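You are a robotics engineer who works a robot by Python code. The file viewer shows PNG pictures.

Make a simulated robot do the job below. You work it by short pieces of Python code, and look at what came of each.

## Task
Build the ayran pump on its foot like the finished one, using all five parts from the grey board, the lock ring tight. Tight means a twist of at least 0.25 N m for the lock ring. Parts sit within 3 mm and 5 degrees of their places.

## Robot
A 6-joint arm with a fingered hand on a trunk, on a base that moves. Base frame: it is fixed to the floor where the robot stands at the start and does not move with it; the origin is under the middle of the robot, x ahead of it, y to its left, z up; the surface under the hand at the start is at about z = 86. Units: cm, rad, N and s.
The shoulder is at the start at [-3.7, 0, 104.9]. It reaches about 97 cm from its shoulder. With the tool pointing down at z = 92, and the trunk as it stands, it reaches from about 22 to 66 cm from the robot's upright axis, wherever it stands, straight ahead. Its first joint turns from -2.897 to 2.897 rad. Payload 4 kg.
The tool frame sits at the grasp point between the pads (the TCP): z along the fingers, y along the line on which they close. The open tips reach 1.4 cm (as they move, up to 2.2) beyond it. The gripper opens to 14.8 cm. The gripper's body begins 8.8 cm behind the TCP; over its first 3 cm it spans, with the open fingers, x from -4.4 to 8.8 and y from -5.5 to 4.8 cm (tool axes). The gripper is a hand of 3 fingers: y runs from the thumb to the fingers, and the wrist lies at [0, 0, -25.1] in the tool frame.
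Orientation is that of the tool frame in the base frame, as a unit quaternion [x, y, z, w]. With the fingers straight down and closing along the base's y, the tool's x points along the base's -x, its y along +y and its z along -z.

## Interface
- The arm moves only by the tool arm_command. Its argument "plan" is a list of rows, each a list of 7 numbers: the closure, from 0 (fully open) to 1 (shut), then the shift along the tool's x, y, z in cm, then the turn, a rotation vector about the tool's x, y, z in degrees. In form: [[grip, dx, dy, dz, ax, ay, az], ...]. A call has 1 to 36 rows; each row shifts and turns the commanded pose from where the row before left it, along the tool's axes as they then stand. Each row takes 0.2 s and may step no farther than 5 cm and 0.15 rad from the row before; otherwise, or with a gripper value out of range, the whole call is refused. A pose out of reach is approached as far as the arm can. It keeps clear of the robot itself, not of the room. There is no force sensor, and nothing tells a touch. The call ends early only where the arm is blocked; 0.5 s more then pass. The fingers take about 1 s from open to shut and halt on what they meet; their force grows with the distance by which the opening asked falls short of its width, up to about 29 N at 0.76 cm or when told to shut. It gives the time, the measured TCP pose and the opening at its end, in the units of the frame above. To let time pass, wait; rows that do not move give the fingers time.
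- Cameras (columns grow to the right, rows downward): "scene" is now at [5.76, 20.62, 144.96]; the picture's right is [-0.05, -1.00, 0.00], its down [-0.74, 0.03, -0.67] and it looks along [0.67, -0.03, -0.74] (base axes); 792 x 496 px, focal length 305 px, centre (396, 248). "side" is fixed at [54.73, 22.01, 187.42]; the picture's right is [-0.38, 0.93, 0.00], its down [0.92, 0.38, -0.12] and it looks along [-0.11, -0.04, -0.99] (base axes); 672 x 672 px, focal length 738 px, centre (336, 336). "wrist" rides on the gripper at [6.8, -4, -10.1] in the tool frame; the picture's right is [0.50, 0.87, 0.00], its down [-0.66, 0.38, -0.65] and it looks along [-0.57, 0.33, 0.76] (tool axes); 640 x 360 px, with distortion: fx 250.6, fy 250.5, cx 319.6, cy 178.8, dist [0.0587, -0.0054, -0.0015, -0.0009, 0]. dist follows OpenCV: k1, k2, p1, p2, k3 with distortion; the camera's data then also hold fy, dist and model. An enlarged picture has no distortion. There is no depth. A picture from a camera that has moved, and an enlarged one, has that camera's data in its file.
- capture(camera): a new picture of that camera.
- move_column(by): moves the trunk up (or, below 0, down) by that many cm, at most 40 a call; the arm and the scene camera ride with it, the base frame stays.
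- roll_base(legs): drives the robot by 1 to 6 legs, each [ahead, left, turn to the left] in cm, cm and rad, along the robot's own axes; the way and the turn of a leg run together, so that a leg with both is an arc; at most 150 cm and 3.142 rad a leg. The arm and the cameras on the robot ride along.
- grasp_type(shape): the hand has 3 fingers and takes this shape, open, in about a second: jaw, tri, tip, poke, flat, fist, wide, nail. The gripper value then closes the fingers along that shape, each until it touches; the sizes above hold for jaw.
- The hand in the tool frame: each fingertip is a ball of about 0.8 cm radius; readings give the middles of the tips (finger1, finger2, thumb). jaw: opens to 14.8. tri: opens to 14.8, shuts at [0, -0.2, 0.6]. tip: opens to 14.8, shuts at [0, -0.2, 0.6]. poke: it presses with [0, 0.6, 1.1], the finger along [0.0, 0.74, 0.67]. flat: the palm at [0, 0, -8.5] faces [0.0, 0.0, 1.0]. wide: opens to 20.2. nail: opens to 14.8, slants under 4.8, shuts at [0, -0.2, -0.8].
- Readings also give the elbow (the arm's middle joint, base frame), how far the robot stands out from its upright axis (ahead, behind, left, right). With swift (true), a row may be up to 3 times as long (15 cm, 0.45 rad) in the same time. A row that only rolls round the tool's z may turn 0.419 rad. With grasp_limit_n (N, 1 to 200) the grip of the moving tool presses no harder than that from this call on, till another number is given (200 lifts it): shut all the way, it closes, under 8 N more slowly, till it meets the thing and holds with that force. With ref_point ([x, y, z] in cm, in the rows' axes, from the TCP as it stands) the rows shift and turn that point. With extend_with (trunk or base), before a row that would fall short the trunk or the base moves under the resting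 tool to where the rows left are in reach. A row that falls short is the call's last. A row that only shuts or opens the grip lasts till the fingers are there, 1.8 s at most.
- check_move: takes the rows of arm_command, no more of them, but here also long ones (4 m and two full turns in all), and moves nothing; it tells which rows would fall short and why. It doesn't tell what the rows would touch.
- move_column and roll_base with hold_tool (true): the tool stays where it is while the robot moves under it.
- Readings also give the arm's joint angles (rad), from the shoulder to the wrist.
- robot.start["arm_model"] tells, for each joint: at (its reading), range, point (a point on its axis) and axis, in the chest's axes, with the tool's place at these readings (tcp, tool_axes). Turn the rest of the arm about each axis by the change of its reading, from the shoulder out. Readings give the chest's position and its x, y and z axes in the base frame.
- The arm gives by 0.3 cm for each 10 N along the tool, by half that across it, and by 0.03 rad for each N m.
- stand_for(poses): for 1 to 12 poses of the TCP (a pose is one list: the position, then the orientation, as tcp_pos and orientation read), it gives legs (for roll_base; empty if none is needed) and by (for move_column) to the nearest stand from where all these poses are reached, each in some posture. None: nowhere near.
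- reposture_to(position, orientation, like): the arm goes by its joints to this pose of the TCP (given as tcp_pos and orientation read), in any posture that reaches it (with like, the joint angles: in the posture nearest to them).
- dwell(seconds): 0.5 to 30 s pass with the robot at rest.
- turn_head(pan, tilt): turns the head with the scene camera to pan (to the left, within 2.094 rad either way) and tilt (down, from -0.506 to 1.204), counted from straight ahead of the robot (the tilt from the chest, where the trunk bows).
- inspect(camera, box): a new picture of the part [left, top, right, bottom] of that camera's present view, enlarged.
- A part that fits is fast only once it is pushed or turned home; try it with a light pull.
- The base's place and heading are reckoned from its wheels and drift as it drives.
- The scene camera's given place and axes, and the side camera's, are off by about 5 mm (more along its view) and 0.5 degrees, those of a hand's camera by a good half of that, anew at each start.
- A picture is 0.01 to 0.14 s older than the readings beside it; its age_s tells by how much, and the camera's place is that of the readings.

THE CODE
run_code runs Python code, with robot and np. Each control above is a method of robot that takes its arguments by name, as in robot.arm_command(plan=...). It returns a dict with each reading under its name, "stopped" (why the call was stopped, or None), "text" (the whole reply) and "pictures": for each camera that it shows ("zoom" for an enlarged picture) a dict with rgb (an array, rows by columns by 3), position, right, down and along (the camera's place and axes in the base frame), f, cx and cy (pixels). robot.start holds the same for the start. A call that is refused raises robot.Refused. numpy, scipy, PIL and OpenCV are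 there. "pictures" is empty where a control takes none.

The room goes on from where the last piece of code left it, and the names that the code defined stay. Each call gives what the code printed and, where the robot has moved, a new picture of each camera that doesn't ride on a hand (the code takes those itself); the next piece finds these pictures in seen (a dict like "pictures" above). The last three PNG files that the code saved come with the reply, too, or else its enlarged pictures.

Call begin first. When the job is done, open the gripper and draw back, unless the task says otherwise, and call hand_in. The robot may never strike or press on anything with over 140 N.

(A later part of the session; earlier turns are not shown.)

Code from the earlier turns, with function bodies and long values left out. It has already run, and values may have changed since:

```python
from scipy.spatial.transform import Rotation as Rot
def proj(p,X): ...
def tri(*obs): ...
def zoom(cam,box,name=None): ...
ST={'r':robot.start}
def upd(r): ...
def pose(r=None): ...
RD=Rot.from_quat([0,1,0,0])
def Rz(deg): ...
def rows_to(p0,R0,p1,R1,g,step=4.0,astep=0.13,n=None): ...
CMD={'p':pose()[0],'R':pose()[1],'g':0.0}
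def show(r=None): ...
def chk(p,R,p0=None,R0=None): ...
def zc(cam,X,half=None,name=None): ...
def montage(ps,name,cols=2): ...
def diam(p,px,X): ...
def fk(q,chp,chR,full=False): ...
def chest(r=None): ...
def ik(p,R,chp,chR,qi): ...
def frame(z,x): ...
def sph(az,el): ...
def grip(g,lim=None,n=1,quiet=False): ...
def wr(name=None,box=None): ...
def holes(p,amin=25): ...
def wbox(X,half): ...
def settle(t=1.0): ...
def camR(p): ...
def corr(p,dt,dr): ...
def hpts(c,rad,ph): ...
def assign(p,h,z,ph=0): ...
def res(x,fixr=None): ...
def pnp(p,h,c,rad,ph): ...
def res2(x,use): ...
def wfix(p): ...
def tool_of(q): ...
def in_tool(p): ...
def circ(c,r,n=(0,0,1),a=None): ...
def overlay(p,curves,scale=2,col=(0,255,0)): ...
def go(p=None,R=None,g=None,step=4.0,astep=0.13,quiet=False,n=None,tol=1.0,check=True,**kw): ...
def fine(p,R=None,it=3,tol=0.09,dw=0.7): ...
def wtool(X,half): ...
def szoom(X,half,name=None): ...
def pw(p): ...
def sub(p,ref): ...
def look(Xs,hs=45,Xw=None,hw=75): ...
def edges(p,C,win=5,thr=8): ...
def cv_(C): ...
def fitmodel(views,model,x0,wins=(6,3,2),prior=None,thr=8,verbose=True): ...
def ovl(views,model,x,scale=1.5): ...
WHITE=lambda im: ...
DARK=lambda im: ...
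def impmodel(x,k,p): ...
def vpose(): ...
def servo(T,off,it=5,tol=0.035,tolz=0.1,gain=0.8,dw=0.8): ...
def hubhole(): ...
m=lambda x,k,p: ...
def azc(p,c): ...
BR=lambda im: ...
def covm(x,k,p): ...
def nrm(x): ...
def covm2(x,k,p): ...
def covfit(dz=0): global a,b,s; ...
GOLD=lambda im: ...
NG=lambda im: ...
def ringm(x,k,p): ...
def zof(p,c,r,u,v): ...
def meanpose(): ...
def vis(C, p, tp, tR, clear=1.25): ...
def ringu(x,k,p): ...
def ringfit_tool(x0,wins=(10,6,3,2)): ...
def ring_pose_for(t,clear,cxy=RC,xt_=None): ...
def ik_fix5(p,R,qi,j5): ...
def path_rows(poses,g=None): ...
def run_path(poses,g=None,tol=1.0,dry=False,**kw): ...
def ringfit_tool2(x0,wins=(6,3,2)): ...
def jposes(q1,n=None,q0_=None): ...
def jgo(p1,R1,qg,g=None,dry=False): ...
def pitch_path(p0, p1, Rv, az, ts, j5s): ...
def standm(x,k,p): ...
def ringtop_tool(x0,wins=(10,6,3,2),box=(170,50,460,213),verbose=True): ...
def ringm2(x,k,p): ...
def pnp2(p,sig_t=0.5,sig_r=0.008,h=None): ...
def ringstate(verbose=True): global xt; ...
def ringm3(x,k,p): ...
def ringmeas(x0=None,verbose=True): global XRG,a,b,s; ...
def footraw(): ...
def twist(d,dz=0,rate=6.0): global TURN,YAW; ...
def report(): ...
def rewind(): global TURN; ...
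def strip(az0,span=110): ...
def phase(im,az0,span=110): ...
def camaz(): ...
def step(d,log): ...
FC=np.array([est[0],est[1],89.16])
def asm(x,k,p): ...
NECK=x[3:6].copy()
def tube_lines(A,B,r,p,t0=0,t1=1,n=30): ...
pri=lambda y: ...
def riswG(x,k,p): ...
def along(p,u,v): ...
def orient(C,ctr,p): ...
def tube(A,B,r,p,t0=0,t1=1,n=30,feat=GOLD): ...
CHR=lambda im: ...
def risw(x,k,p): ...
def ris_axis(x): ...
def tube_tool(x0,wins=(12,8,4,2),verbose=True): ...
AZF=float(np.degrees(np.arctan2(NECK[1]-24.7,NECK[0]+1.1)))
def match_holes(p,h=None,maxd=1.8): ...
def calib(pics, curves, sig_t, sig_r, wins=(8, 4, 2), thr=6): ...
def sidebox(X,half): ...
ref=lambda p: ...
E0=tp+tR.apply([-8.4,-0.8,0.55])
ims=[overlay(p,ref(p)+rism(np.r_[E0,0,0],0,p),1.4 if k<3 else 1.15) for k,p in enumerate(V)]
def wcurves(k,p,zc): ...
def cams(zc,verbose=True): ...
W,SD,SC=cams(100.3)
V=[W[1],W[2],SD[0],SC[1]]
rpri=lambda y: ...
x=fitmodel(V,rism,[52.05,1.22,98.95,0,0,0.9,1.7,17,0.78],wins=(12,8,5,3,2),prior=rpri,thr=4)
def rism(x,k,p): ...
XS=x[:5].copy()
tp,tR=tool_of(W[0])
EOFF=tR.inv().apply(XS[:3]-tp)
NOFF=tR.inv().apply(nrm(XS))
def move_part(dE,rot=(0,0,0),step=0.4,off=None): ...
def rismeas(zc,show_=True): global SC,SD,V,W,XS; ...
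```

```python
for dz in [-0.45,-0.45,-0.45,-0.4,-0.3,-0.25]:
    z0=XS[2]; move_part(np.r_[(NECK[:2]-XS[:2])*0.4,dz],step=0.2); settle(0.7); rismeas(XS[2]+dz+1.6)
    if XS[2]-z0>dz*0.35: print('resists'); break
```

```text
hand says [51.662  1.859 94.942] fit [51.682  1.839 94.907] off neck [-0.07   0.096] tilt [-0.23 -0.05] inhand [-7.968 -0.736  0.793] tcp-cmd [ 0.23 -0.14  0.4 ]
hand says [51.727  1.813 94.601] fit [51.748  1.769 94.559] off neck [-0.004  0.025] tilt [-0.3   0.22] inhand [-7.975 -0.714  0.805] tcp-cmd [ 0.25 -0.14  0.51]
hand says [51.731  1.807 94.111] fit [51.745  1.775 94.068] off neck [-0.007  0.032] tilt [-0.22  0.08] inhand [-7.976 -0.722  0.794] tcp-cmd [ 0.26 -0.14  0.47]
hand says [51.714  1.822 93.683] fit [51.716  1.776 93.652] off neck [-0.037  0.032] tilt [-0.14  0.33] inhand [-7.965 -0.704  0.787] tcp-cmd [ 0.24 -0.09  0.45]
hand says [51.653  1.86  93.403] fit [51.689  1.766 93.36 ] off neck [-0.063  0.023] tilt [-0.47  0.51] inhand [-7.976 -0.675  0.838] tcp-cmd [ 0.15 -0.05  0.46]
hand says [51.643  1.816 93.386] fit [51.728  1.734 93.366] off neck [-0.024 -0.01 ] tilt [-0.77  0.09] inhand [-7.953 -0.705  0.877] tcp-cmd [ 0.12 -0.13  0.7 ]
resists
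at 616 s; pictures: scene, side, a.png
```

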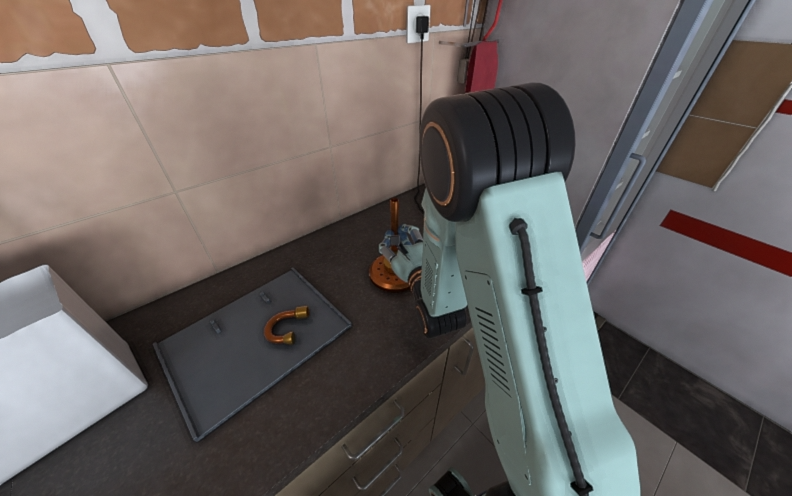

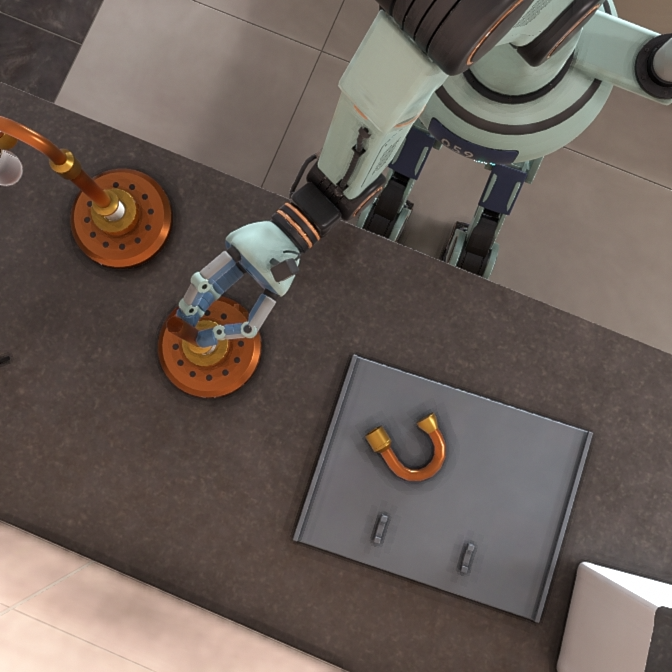

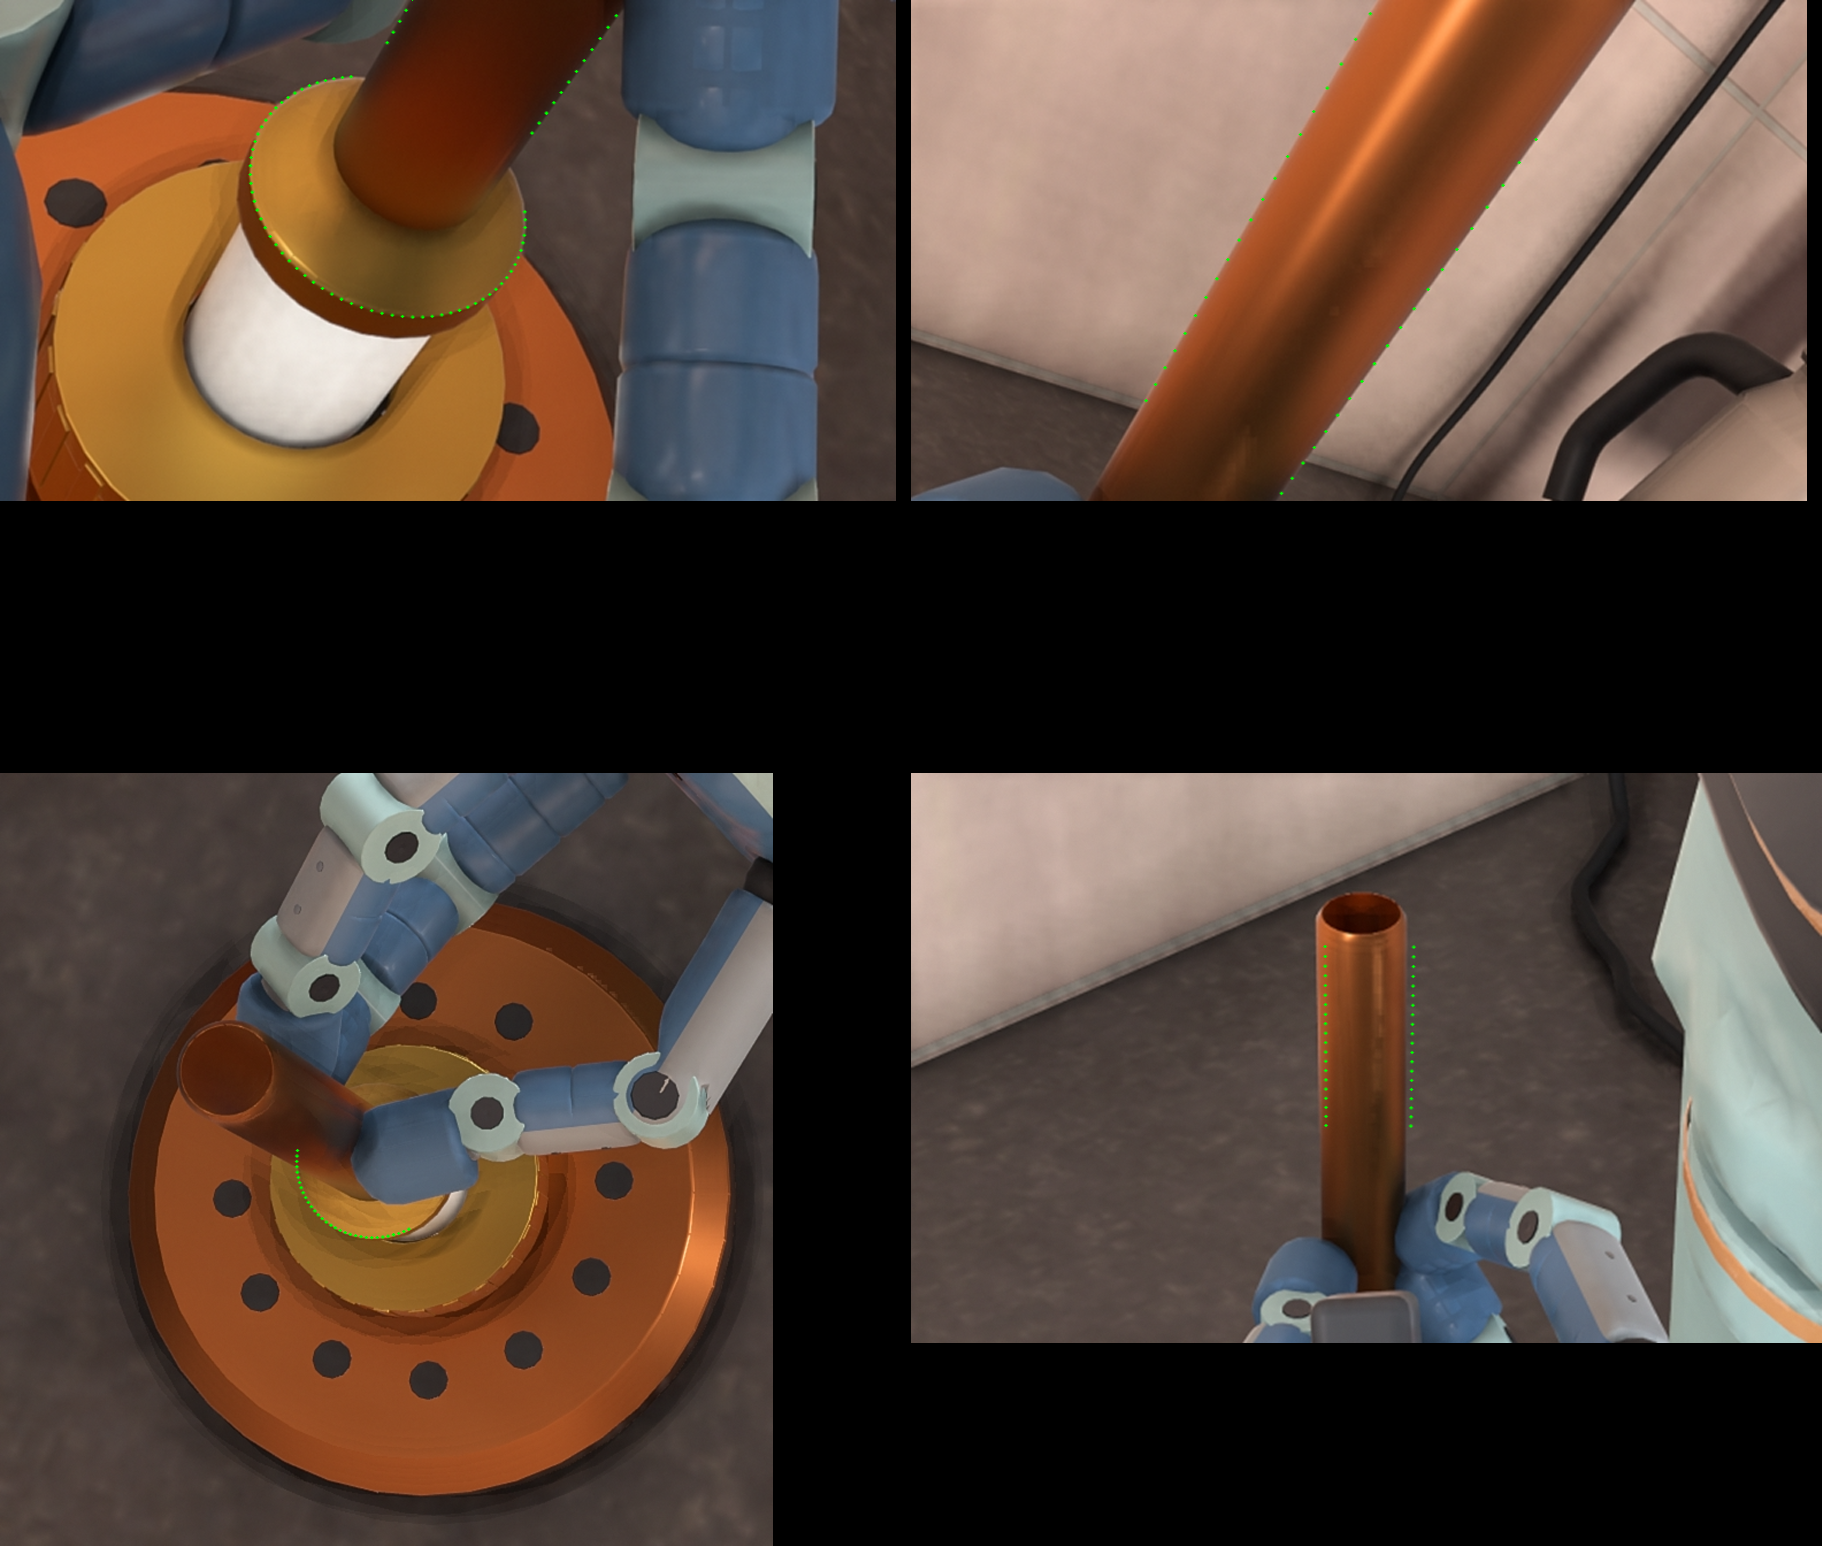

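```python
for dz in [-0.15,-0.15,-0.15]:
    move_part(np.r_[0.04,0,dz],step=0.2); settle(0.7); rismeas(95.0)
print(ST['r']['fingertips'])
```

```text
hand says [51.674  1.847 93.362] fit [51.726  1.739 93.369] off neck [-0.026 -0.004] tilt [-0.75  0.15] inhand [-7.925 -0.668  0.858] tcp-cmd [ 0.08 -0.09  0.82]
hand says [51.714  1.848 93.327] fit [51.729  1.742 93.362] off neck [-0.023 -0.001] tilt [-0.65  0.14] inhand [-7.898 -0.656  0.823] tcp-cmd [ 0.06 -0.08  0.93]
hand says [51.75   1.839 93.291] fit [51.725  1.741 93.374] off neck [-0.027 -0.002] tilt [-0.69  0.12] inhand [-7.85  -0.648  0.784] tcp-cmd [ 0.02 -0.1   1.04]
[[0.55, 0.67, 0.65], [-0.35, 0.65, 0.63], [0.02, -1.94, 0.45]]
at 619 s; pictures: scene, side, a.png
```

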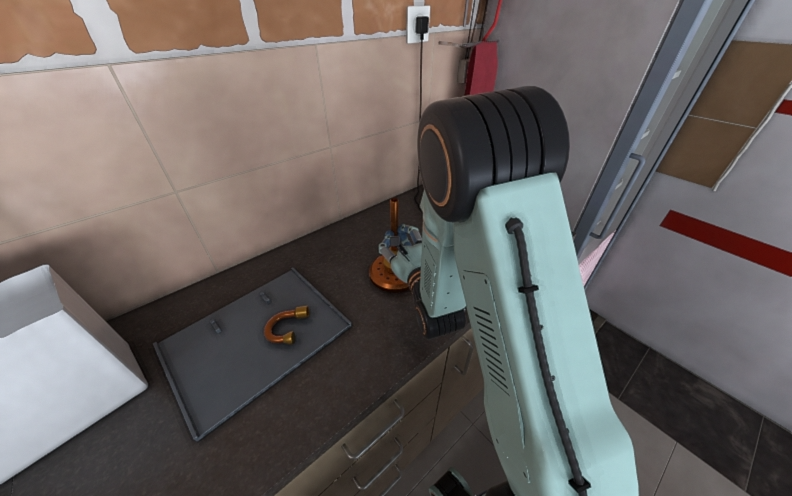

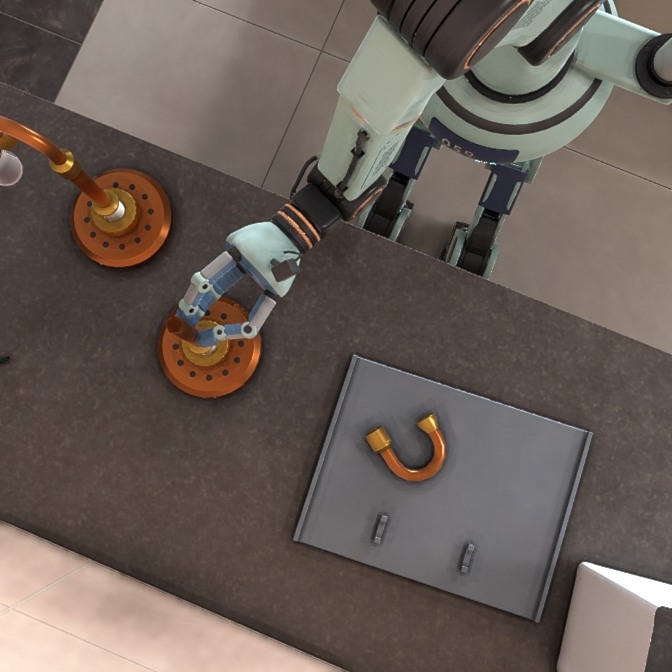

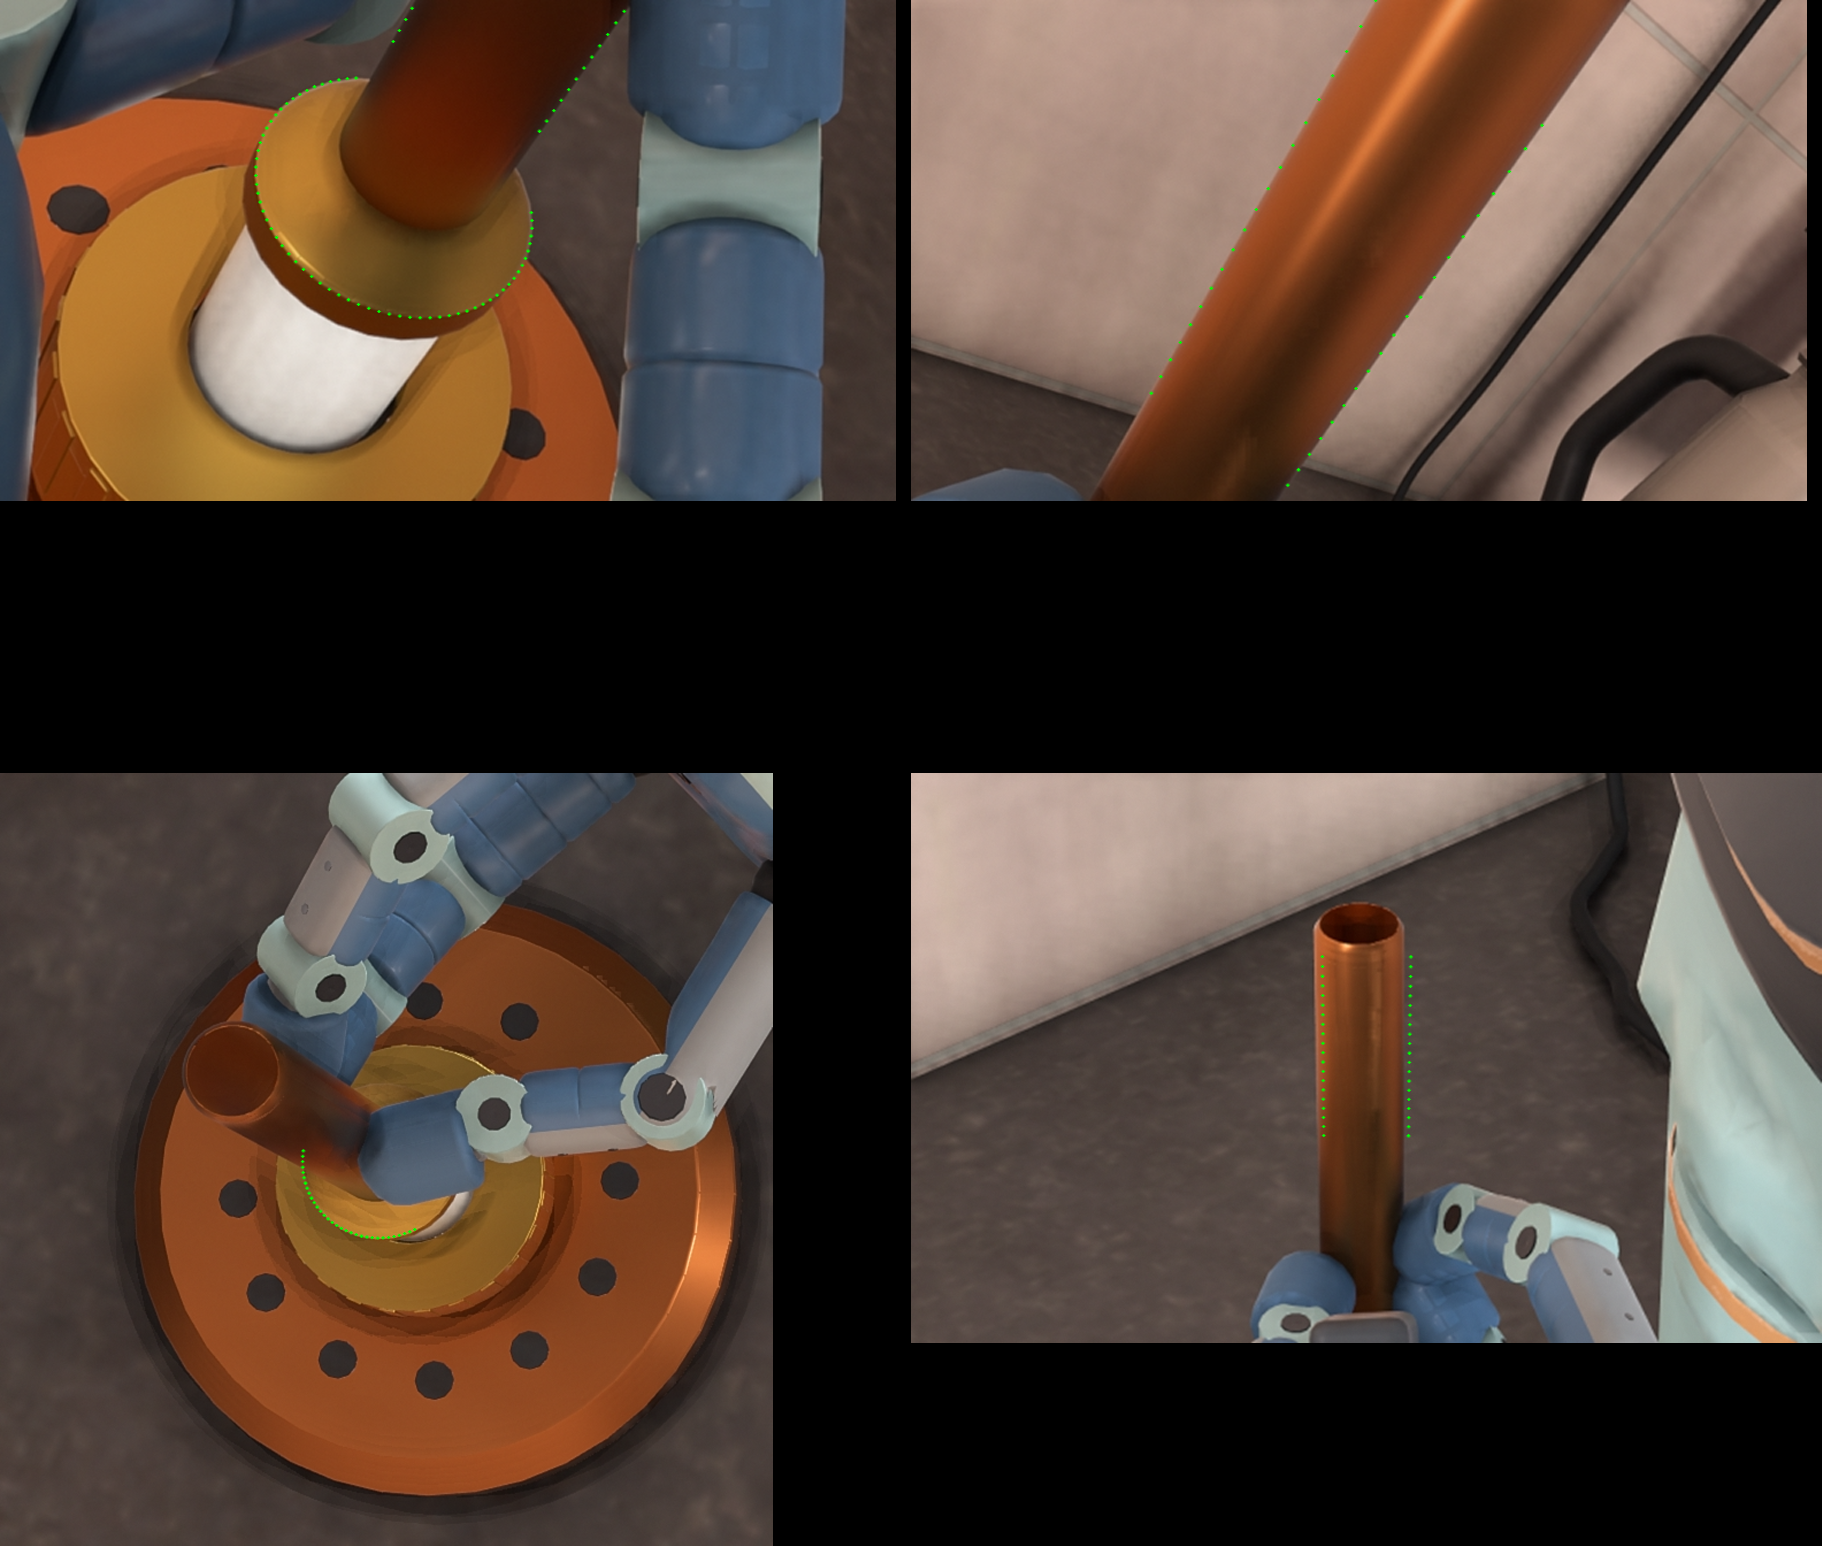

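```python
move_part(np.r_[-0.08,0,0.5],step=0.2); settle(0.7); rismeas(95.0,False)
for dz in [0.15,0.15,0.12]:
    move_part(np.r_[0,0,dz],step=0.2); settle(0.7); rismeas(95.0,False)
    if XS[2]>93.5: break
```

```text
hand says [51.657  1.863 93.343] fit [51.728  1.74  93.367] off neck [-0.024 -0.004] tilt [-0.71  0.13] inhand [-7.908 -0.662  0.882] tcp-cmd [ 0.09 -0.09  0.6 ]
hand says [51.638  1.87  93.351] fit [51.727  1.744 93.37 ] off neck [-0.025  0.001] tilt [-0.65  0.14] inhand [-7.913 -0.667  0.899] tcp-cmd [ 0.1  -0.09  0.46]
hand says [51.601  1.878 93.378] fit [51.728  1.744 93.374] off neck [-0.025  0.001] tilt [-0.62  0.13] inhand [-7.934 -0.675  0.937] tcp-cmd [ 0.11 -0.09  0.34]
hand says [51.577  1.879 93.4  ] fit [51.725  1.742 93.378] off neck [-0.027 -0.001] tilt [-0.65  0.06] inhand [-7.952 -0.68   0.958] tcp-cmd [ 0.1  -0.09  0.25]
at 624 s; pictures: scene, side, 1521_zoom.png, 1523_zoom.png, 1525_zoom.png
```

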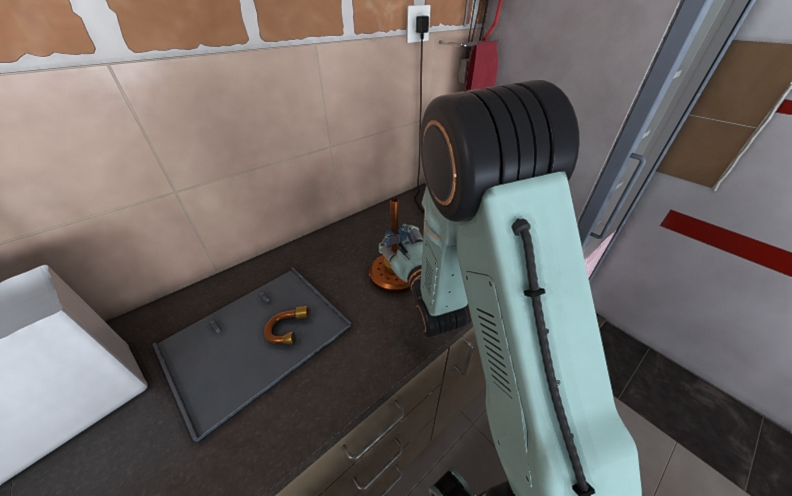

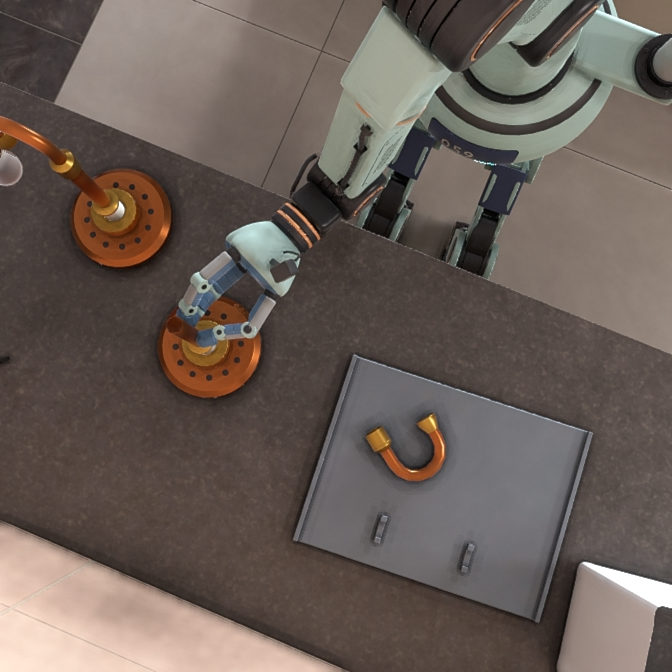

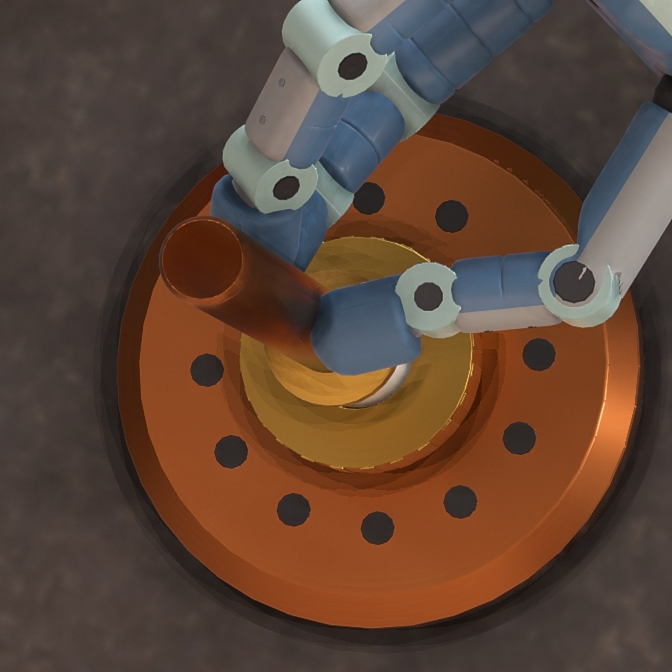

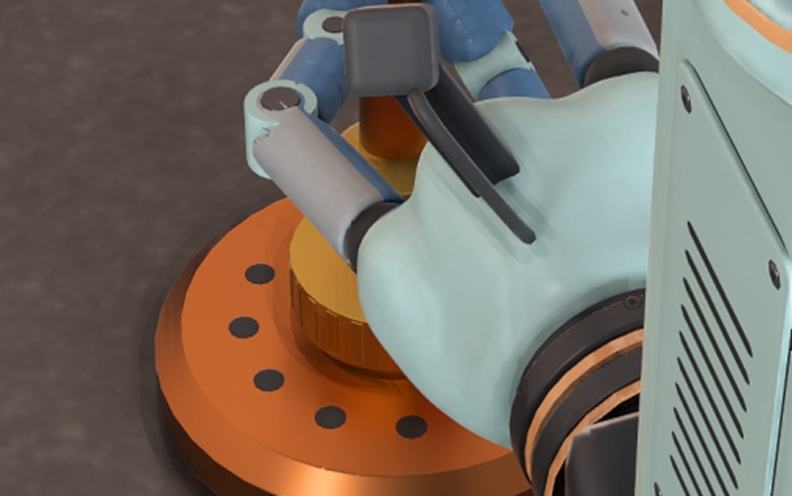

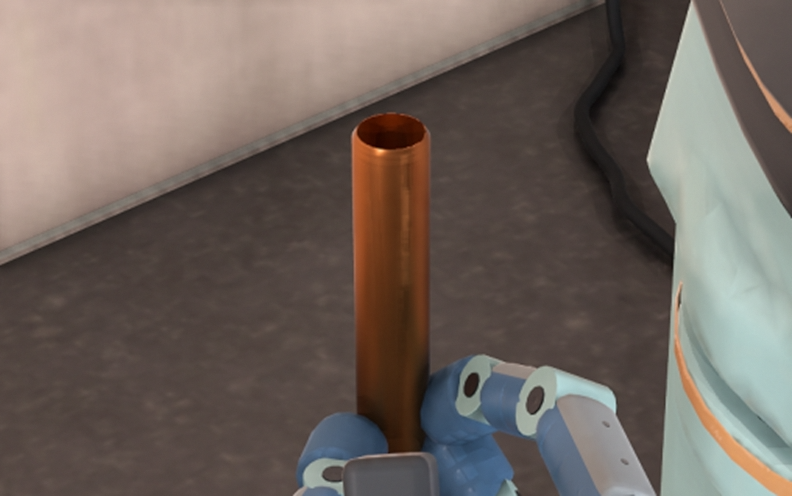

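```python
move_part(np.r_[0,0,-0.2],step=0.2); settle(0.5)
grip(0.55); settle(0.5)
zt=CMD['R'].apply([0,0,1]); print(chk(CMD['p']-zt*3.2,CMD['R']))
go(CMD['p']-zt*3.0,step=0.8); settle(0.6)
sd=zoom('side',[120,250,290,420]); w=wr()
montage([sd,w],'a.png',2)
```

```text
g 0.55 w 6.78 [[3.55, 2.02, 0.61], [-3.6, 2.16, 0.58], [0.03, -4.29, 0.5]] None
every row is in reach
fingertips at the last pose, as now bent (base frame): [[47.3, 0.6, 104.5], [47.2, 0.7, 97.3], [49.8, 6.5, 101.0]]
t 627.7 p [ 47.68   2.81 100.89] err [-0.163  0.104 -0.039] Rerr(base,deg) [ 0.16  0.3  -0.09] w 6.77 stop None q [0.421, 0.356, 0.0, 2.539, -0.01, -1.475, 1.651]
at 628 s; pictures: scene, side, a.png
```

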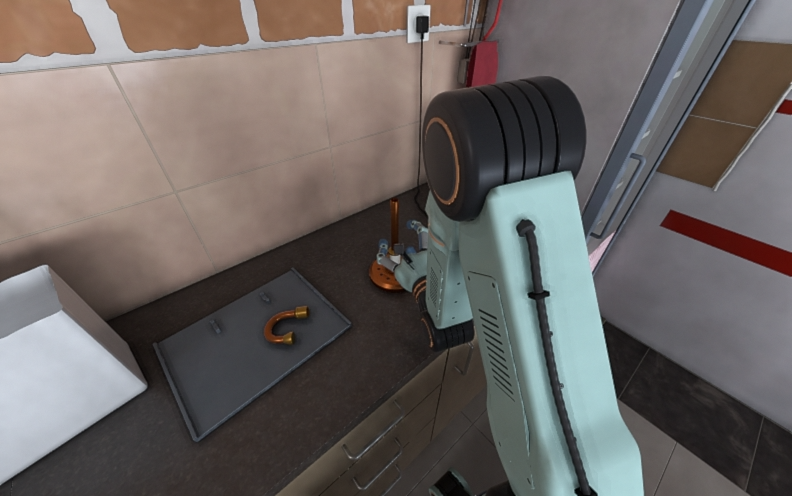

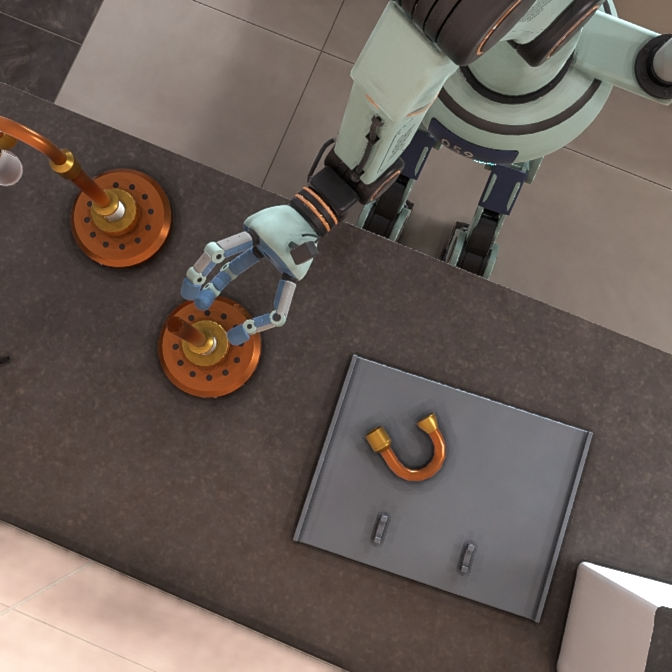

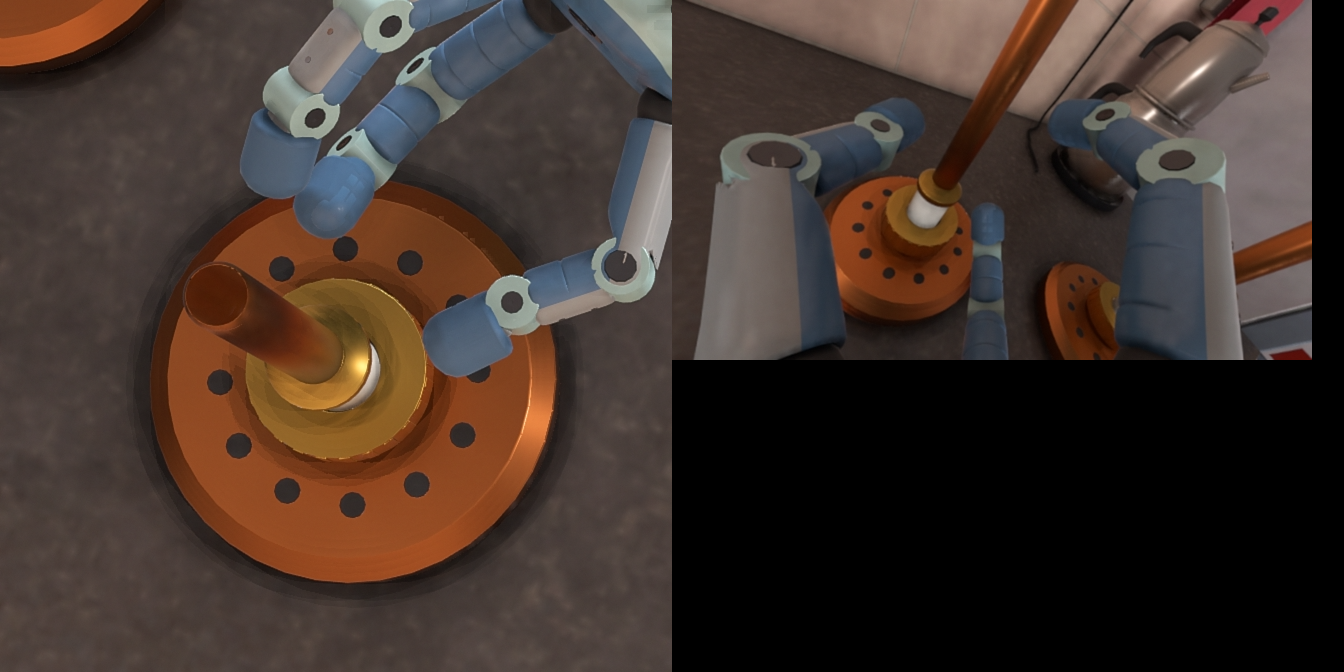

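```python
Wc=pnp2(wfix(zoom('wrist',[130,150,390,296])),0.5,0.008); Wt=sub(zoom('wrist',[250,0,470,124]),Wc)
SH=np.array([-1.1,24.7,0])
P=[(SH+Rz(a_).apply(CMD['p']-SH)+sph(AZF+a_,0)*max(0,a_-8)*0.15,Rz(a_)*CMD['R']) for a_ in np.linspace(2,23.5,12)]
run_path(P)
PATH=pitch_path(CMD['p'],[53,25,101],Rz(-180)*RD,0,np.linspace(85,0,18),([0,30,50,90],[0,0,0,0]))
run_path(PATH)
go([52,42,101],Rz(-100)*RD,g=0.3,quiet=True); settle()
upd(robot.turn_head(pan=-0.8,tilt=0.7))
M_lo=szoom([51.7,1.8,92],40); F_lo2=szoom([40.2,-16.4,92],40)
montage([M_lo,F_lo2,Wc],'a.png',2)
```

```text
t 631.1 p [ 54.6   24.02 100.86] err [-0.279 -0.027 -0.069] Rerr(base,deg) [ 0.38 -0.   -0.27] w 6.77 stop None q [0.014, 0.358, 0.0, 2.475, -0.017, -1.431, 1.588]
q range [-0.012  0.002  0.     1.489  0.    -1.289  1.568] [0.005 0.304 0.    2.473 0.    1.169 1.577] last rot dev [ 0.122  0.001 -0.   ]
t 635.2 p [ 52.69  24.96 101.1 ] err [-0.31 -0.04  0.1 ] Rerr(base,deg) [ 0.34  0.11 -0.23] w 6.77 stop None q [-0.01, 0.3, 0.0, 1.496, 0.005, 1.168, 1.574]
at 640 s; pictures: scene, side, a.png
```

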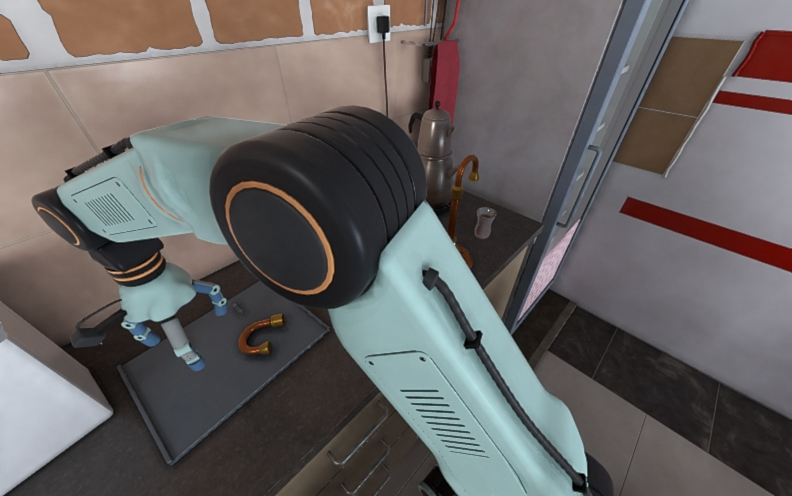

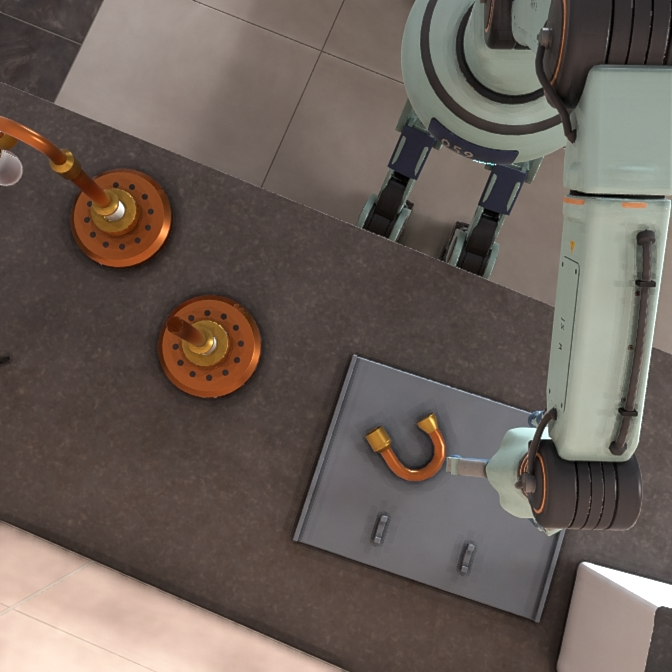

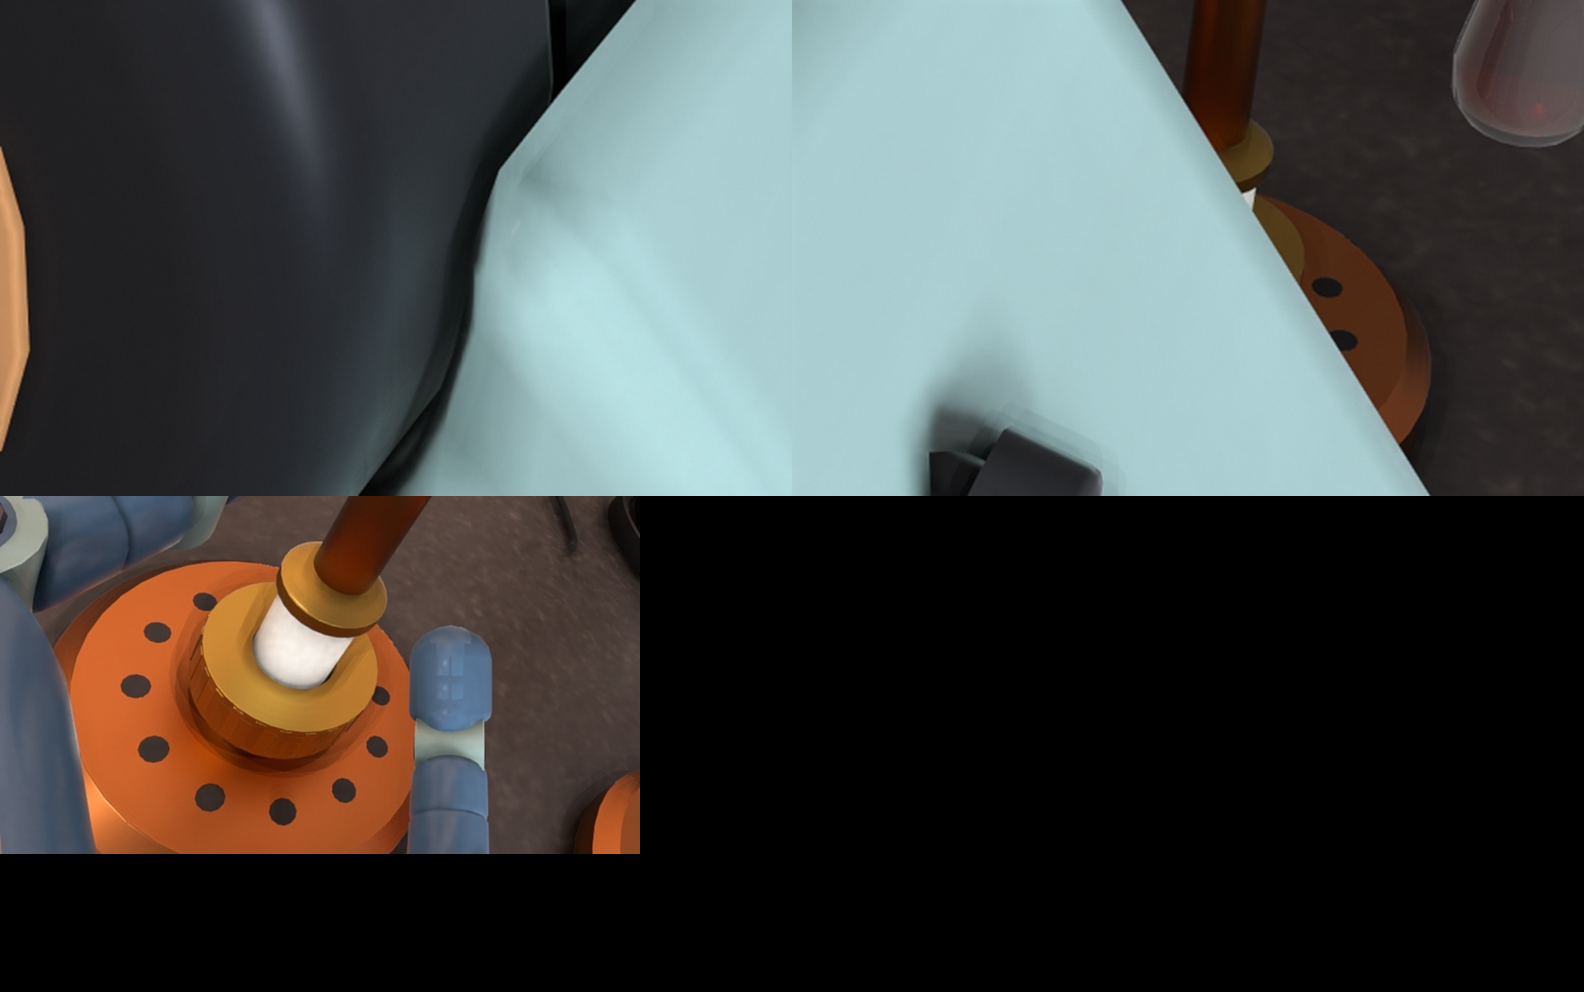

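```python
go([62,44,96],Rz(-100)*RD,quiet=True); settle()
M_lo=szoom([51.7,1.8,92],40); F_lo2=szoom([40.2,-16.4,92],40); M_hi=szoom([51.7,1.8,107],40); F_hi2=szoom([40.2,-16.4,107],40)
montage([M_lo,F_lo2,M_hi,F_hi2],'a.png',2)
SPs=zoom('side',[350,390,462,502],'c.png')
SP=np.array([53.5,30.5,88.8]); SV=[]
for p,yaw in [([56,33,97],-150),([52,32,97],-70),([52,28.5,97],0),([54,27.5,97],60)]:
    go(p,Rz(yaw)*RD,g=0.0,quiet=True); settle(); SV.append(wfix(wr(box=wbox(SP,125))))
montage([overlay(p,[],1.4) for p in SV],'b.png',2)
```

```text
at 655 s; pictures: scene, side, a.png, c.png, b.png
```

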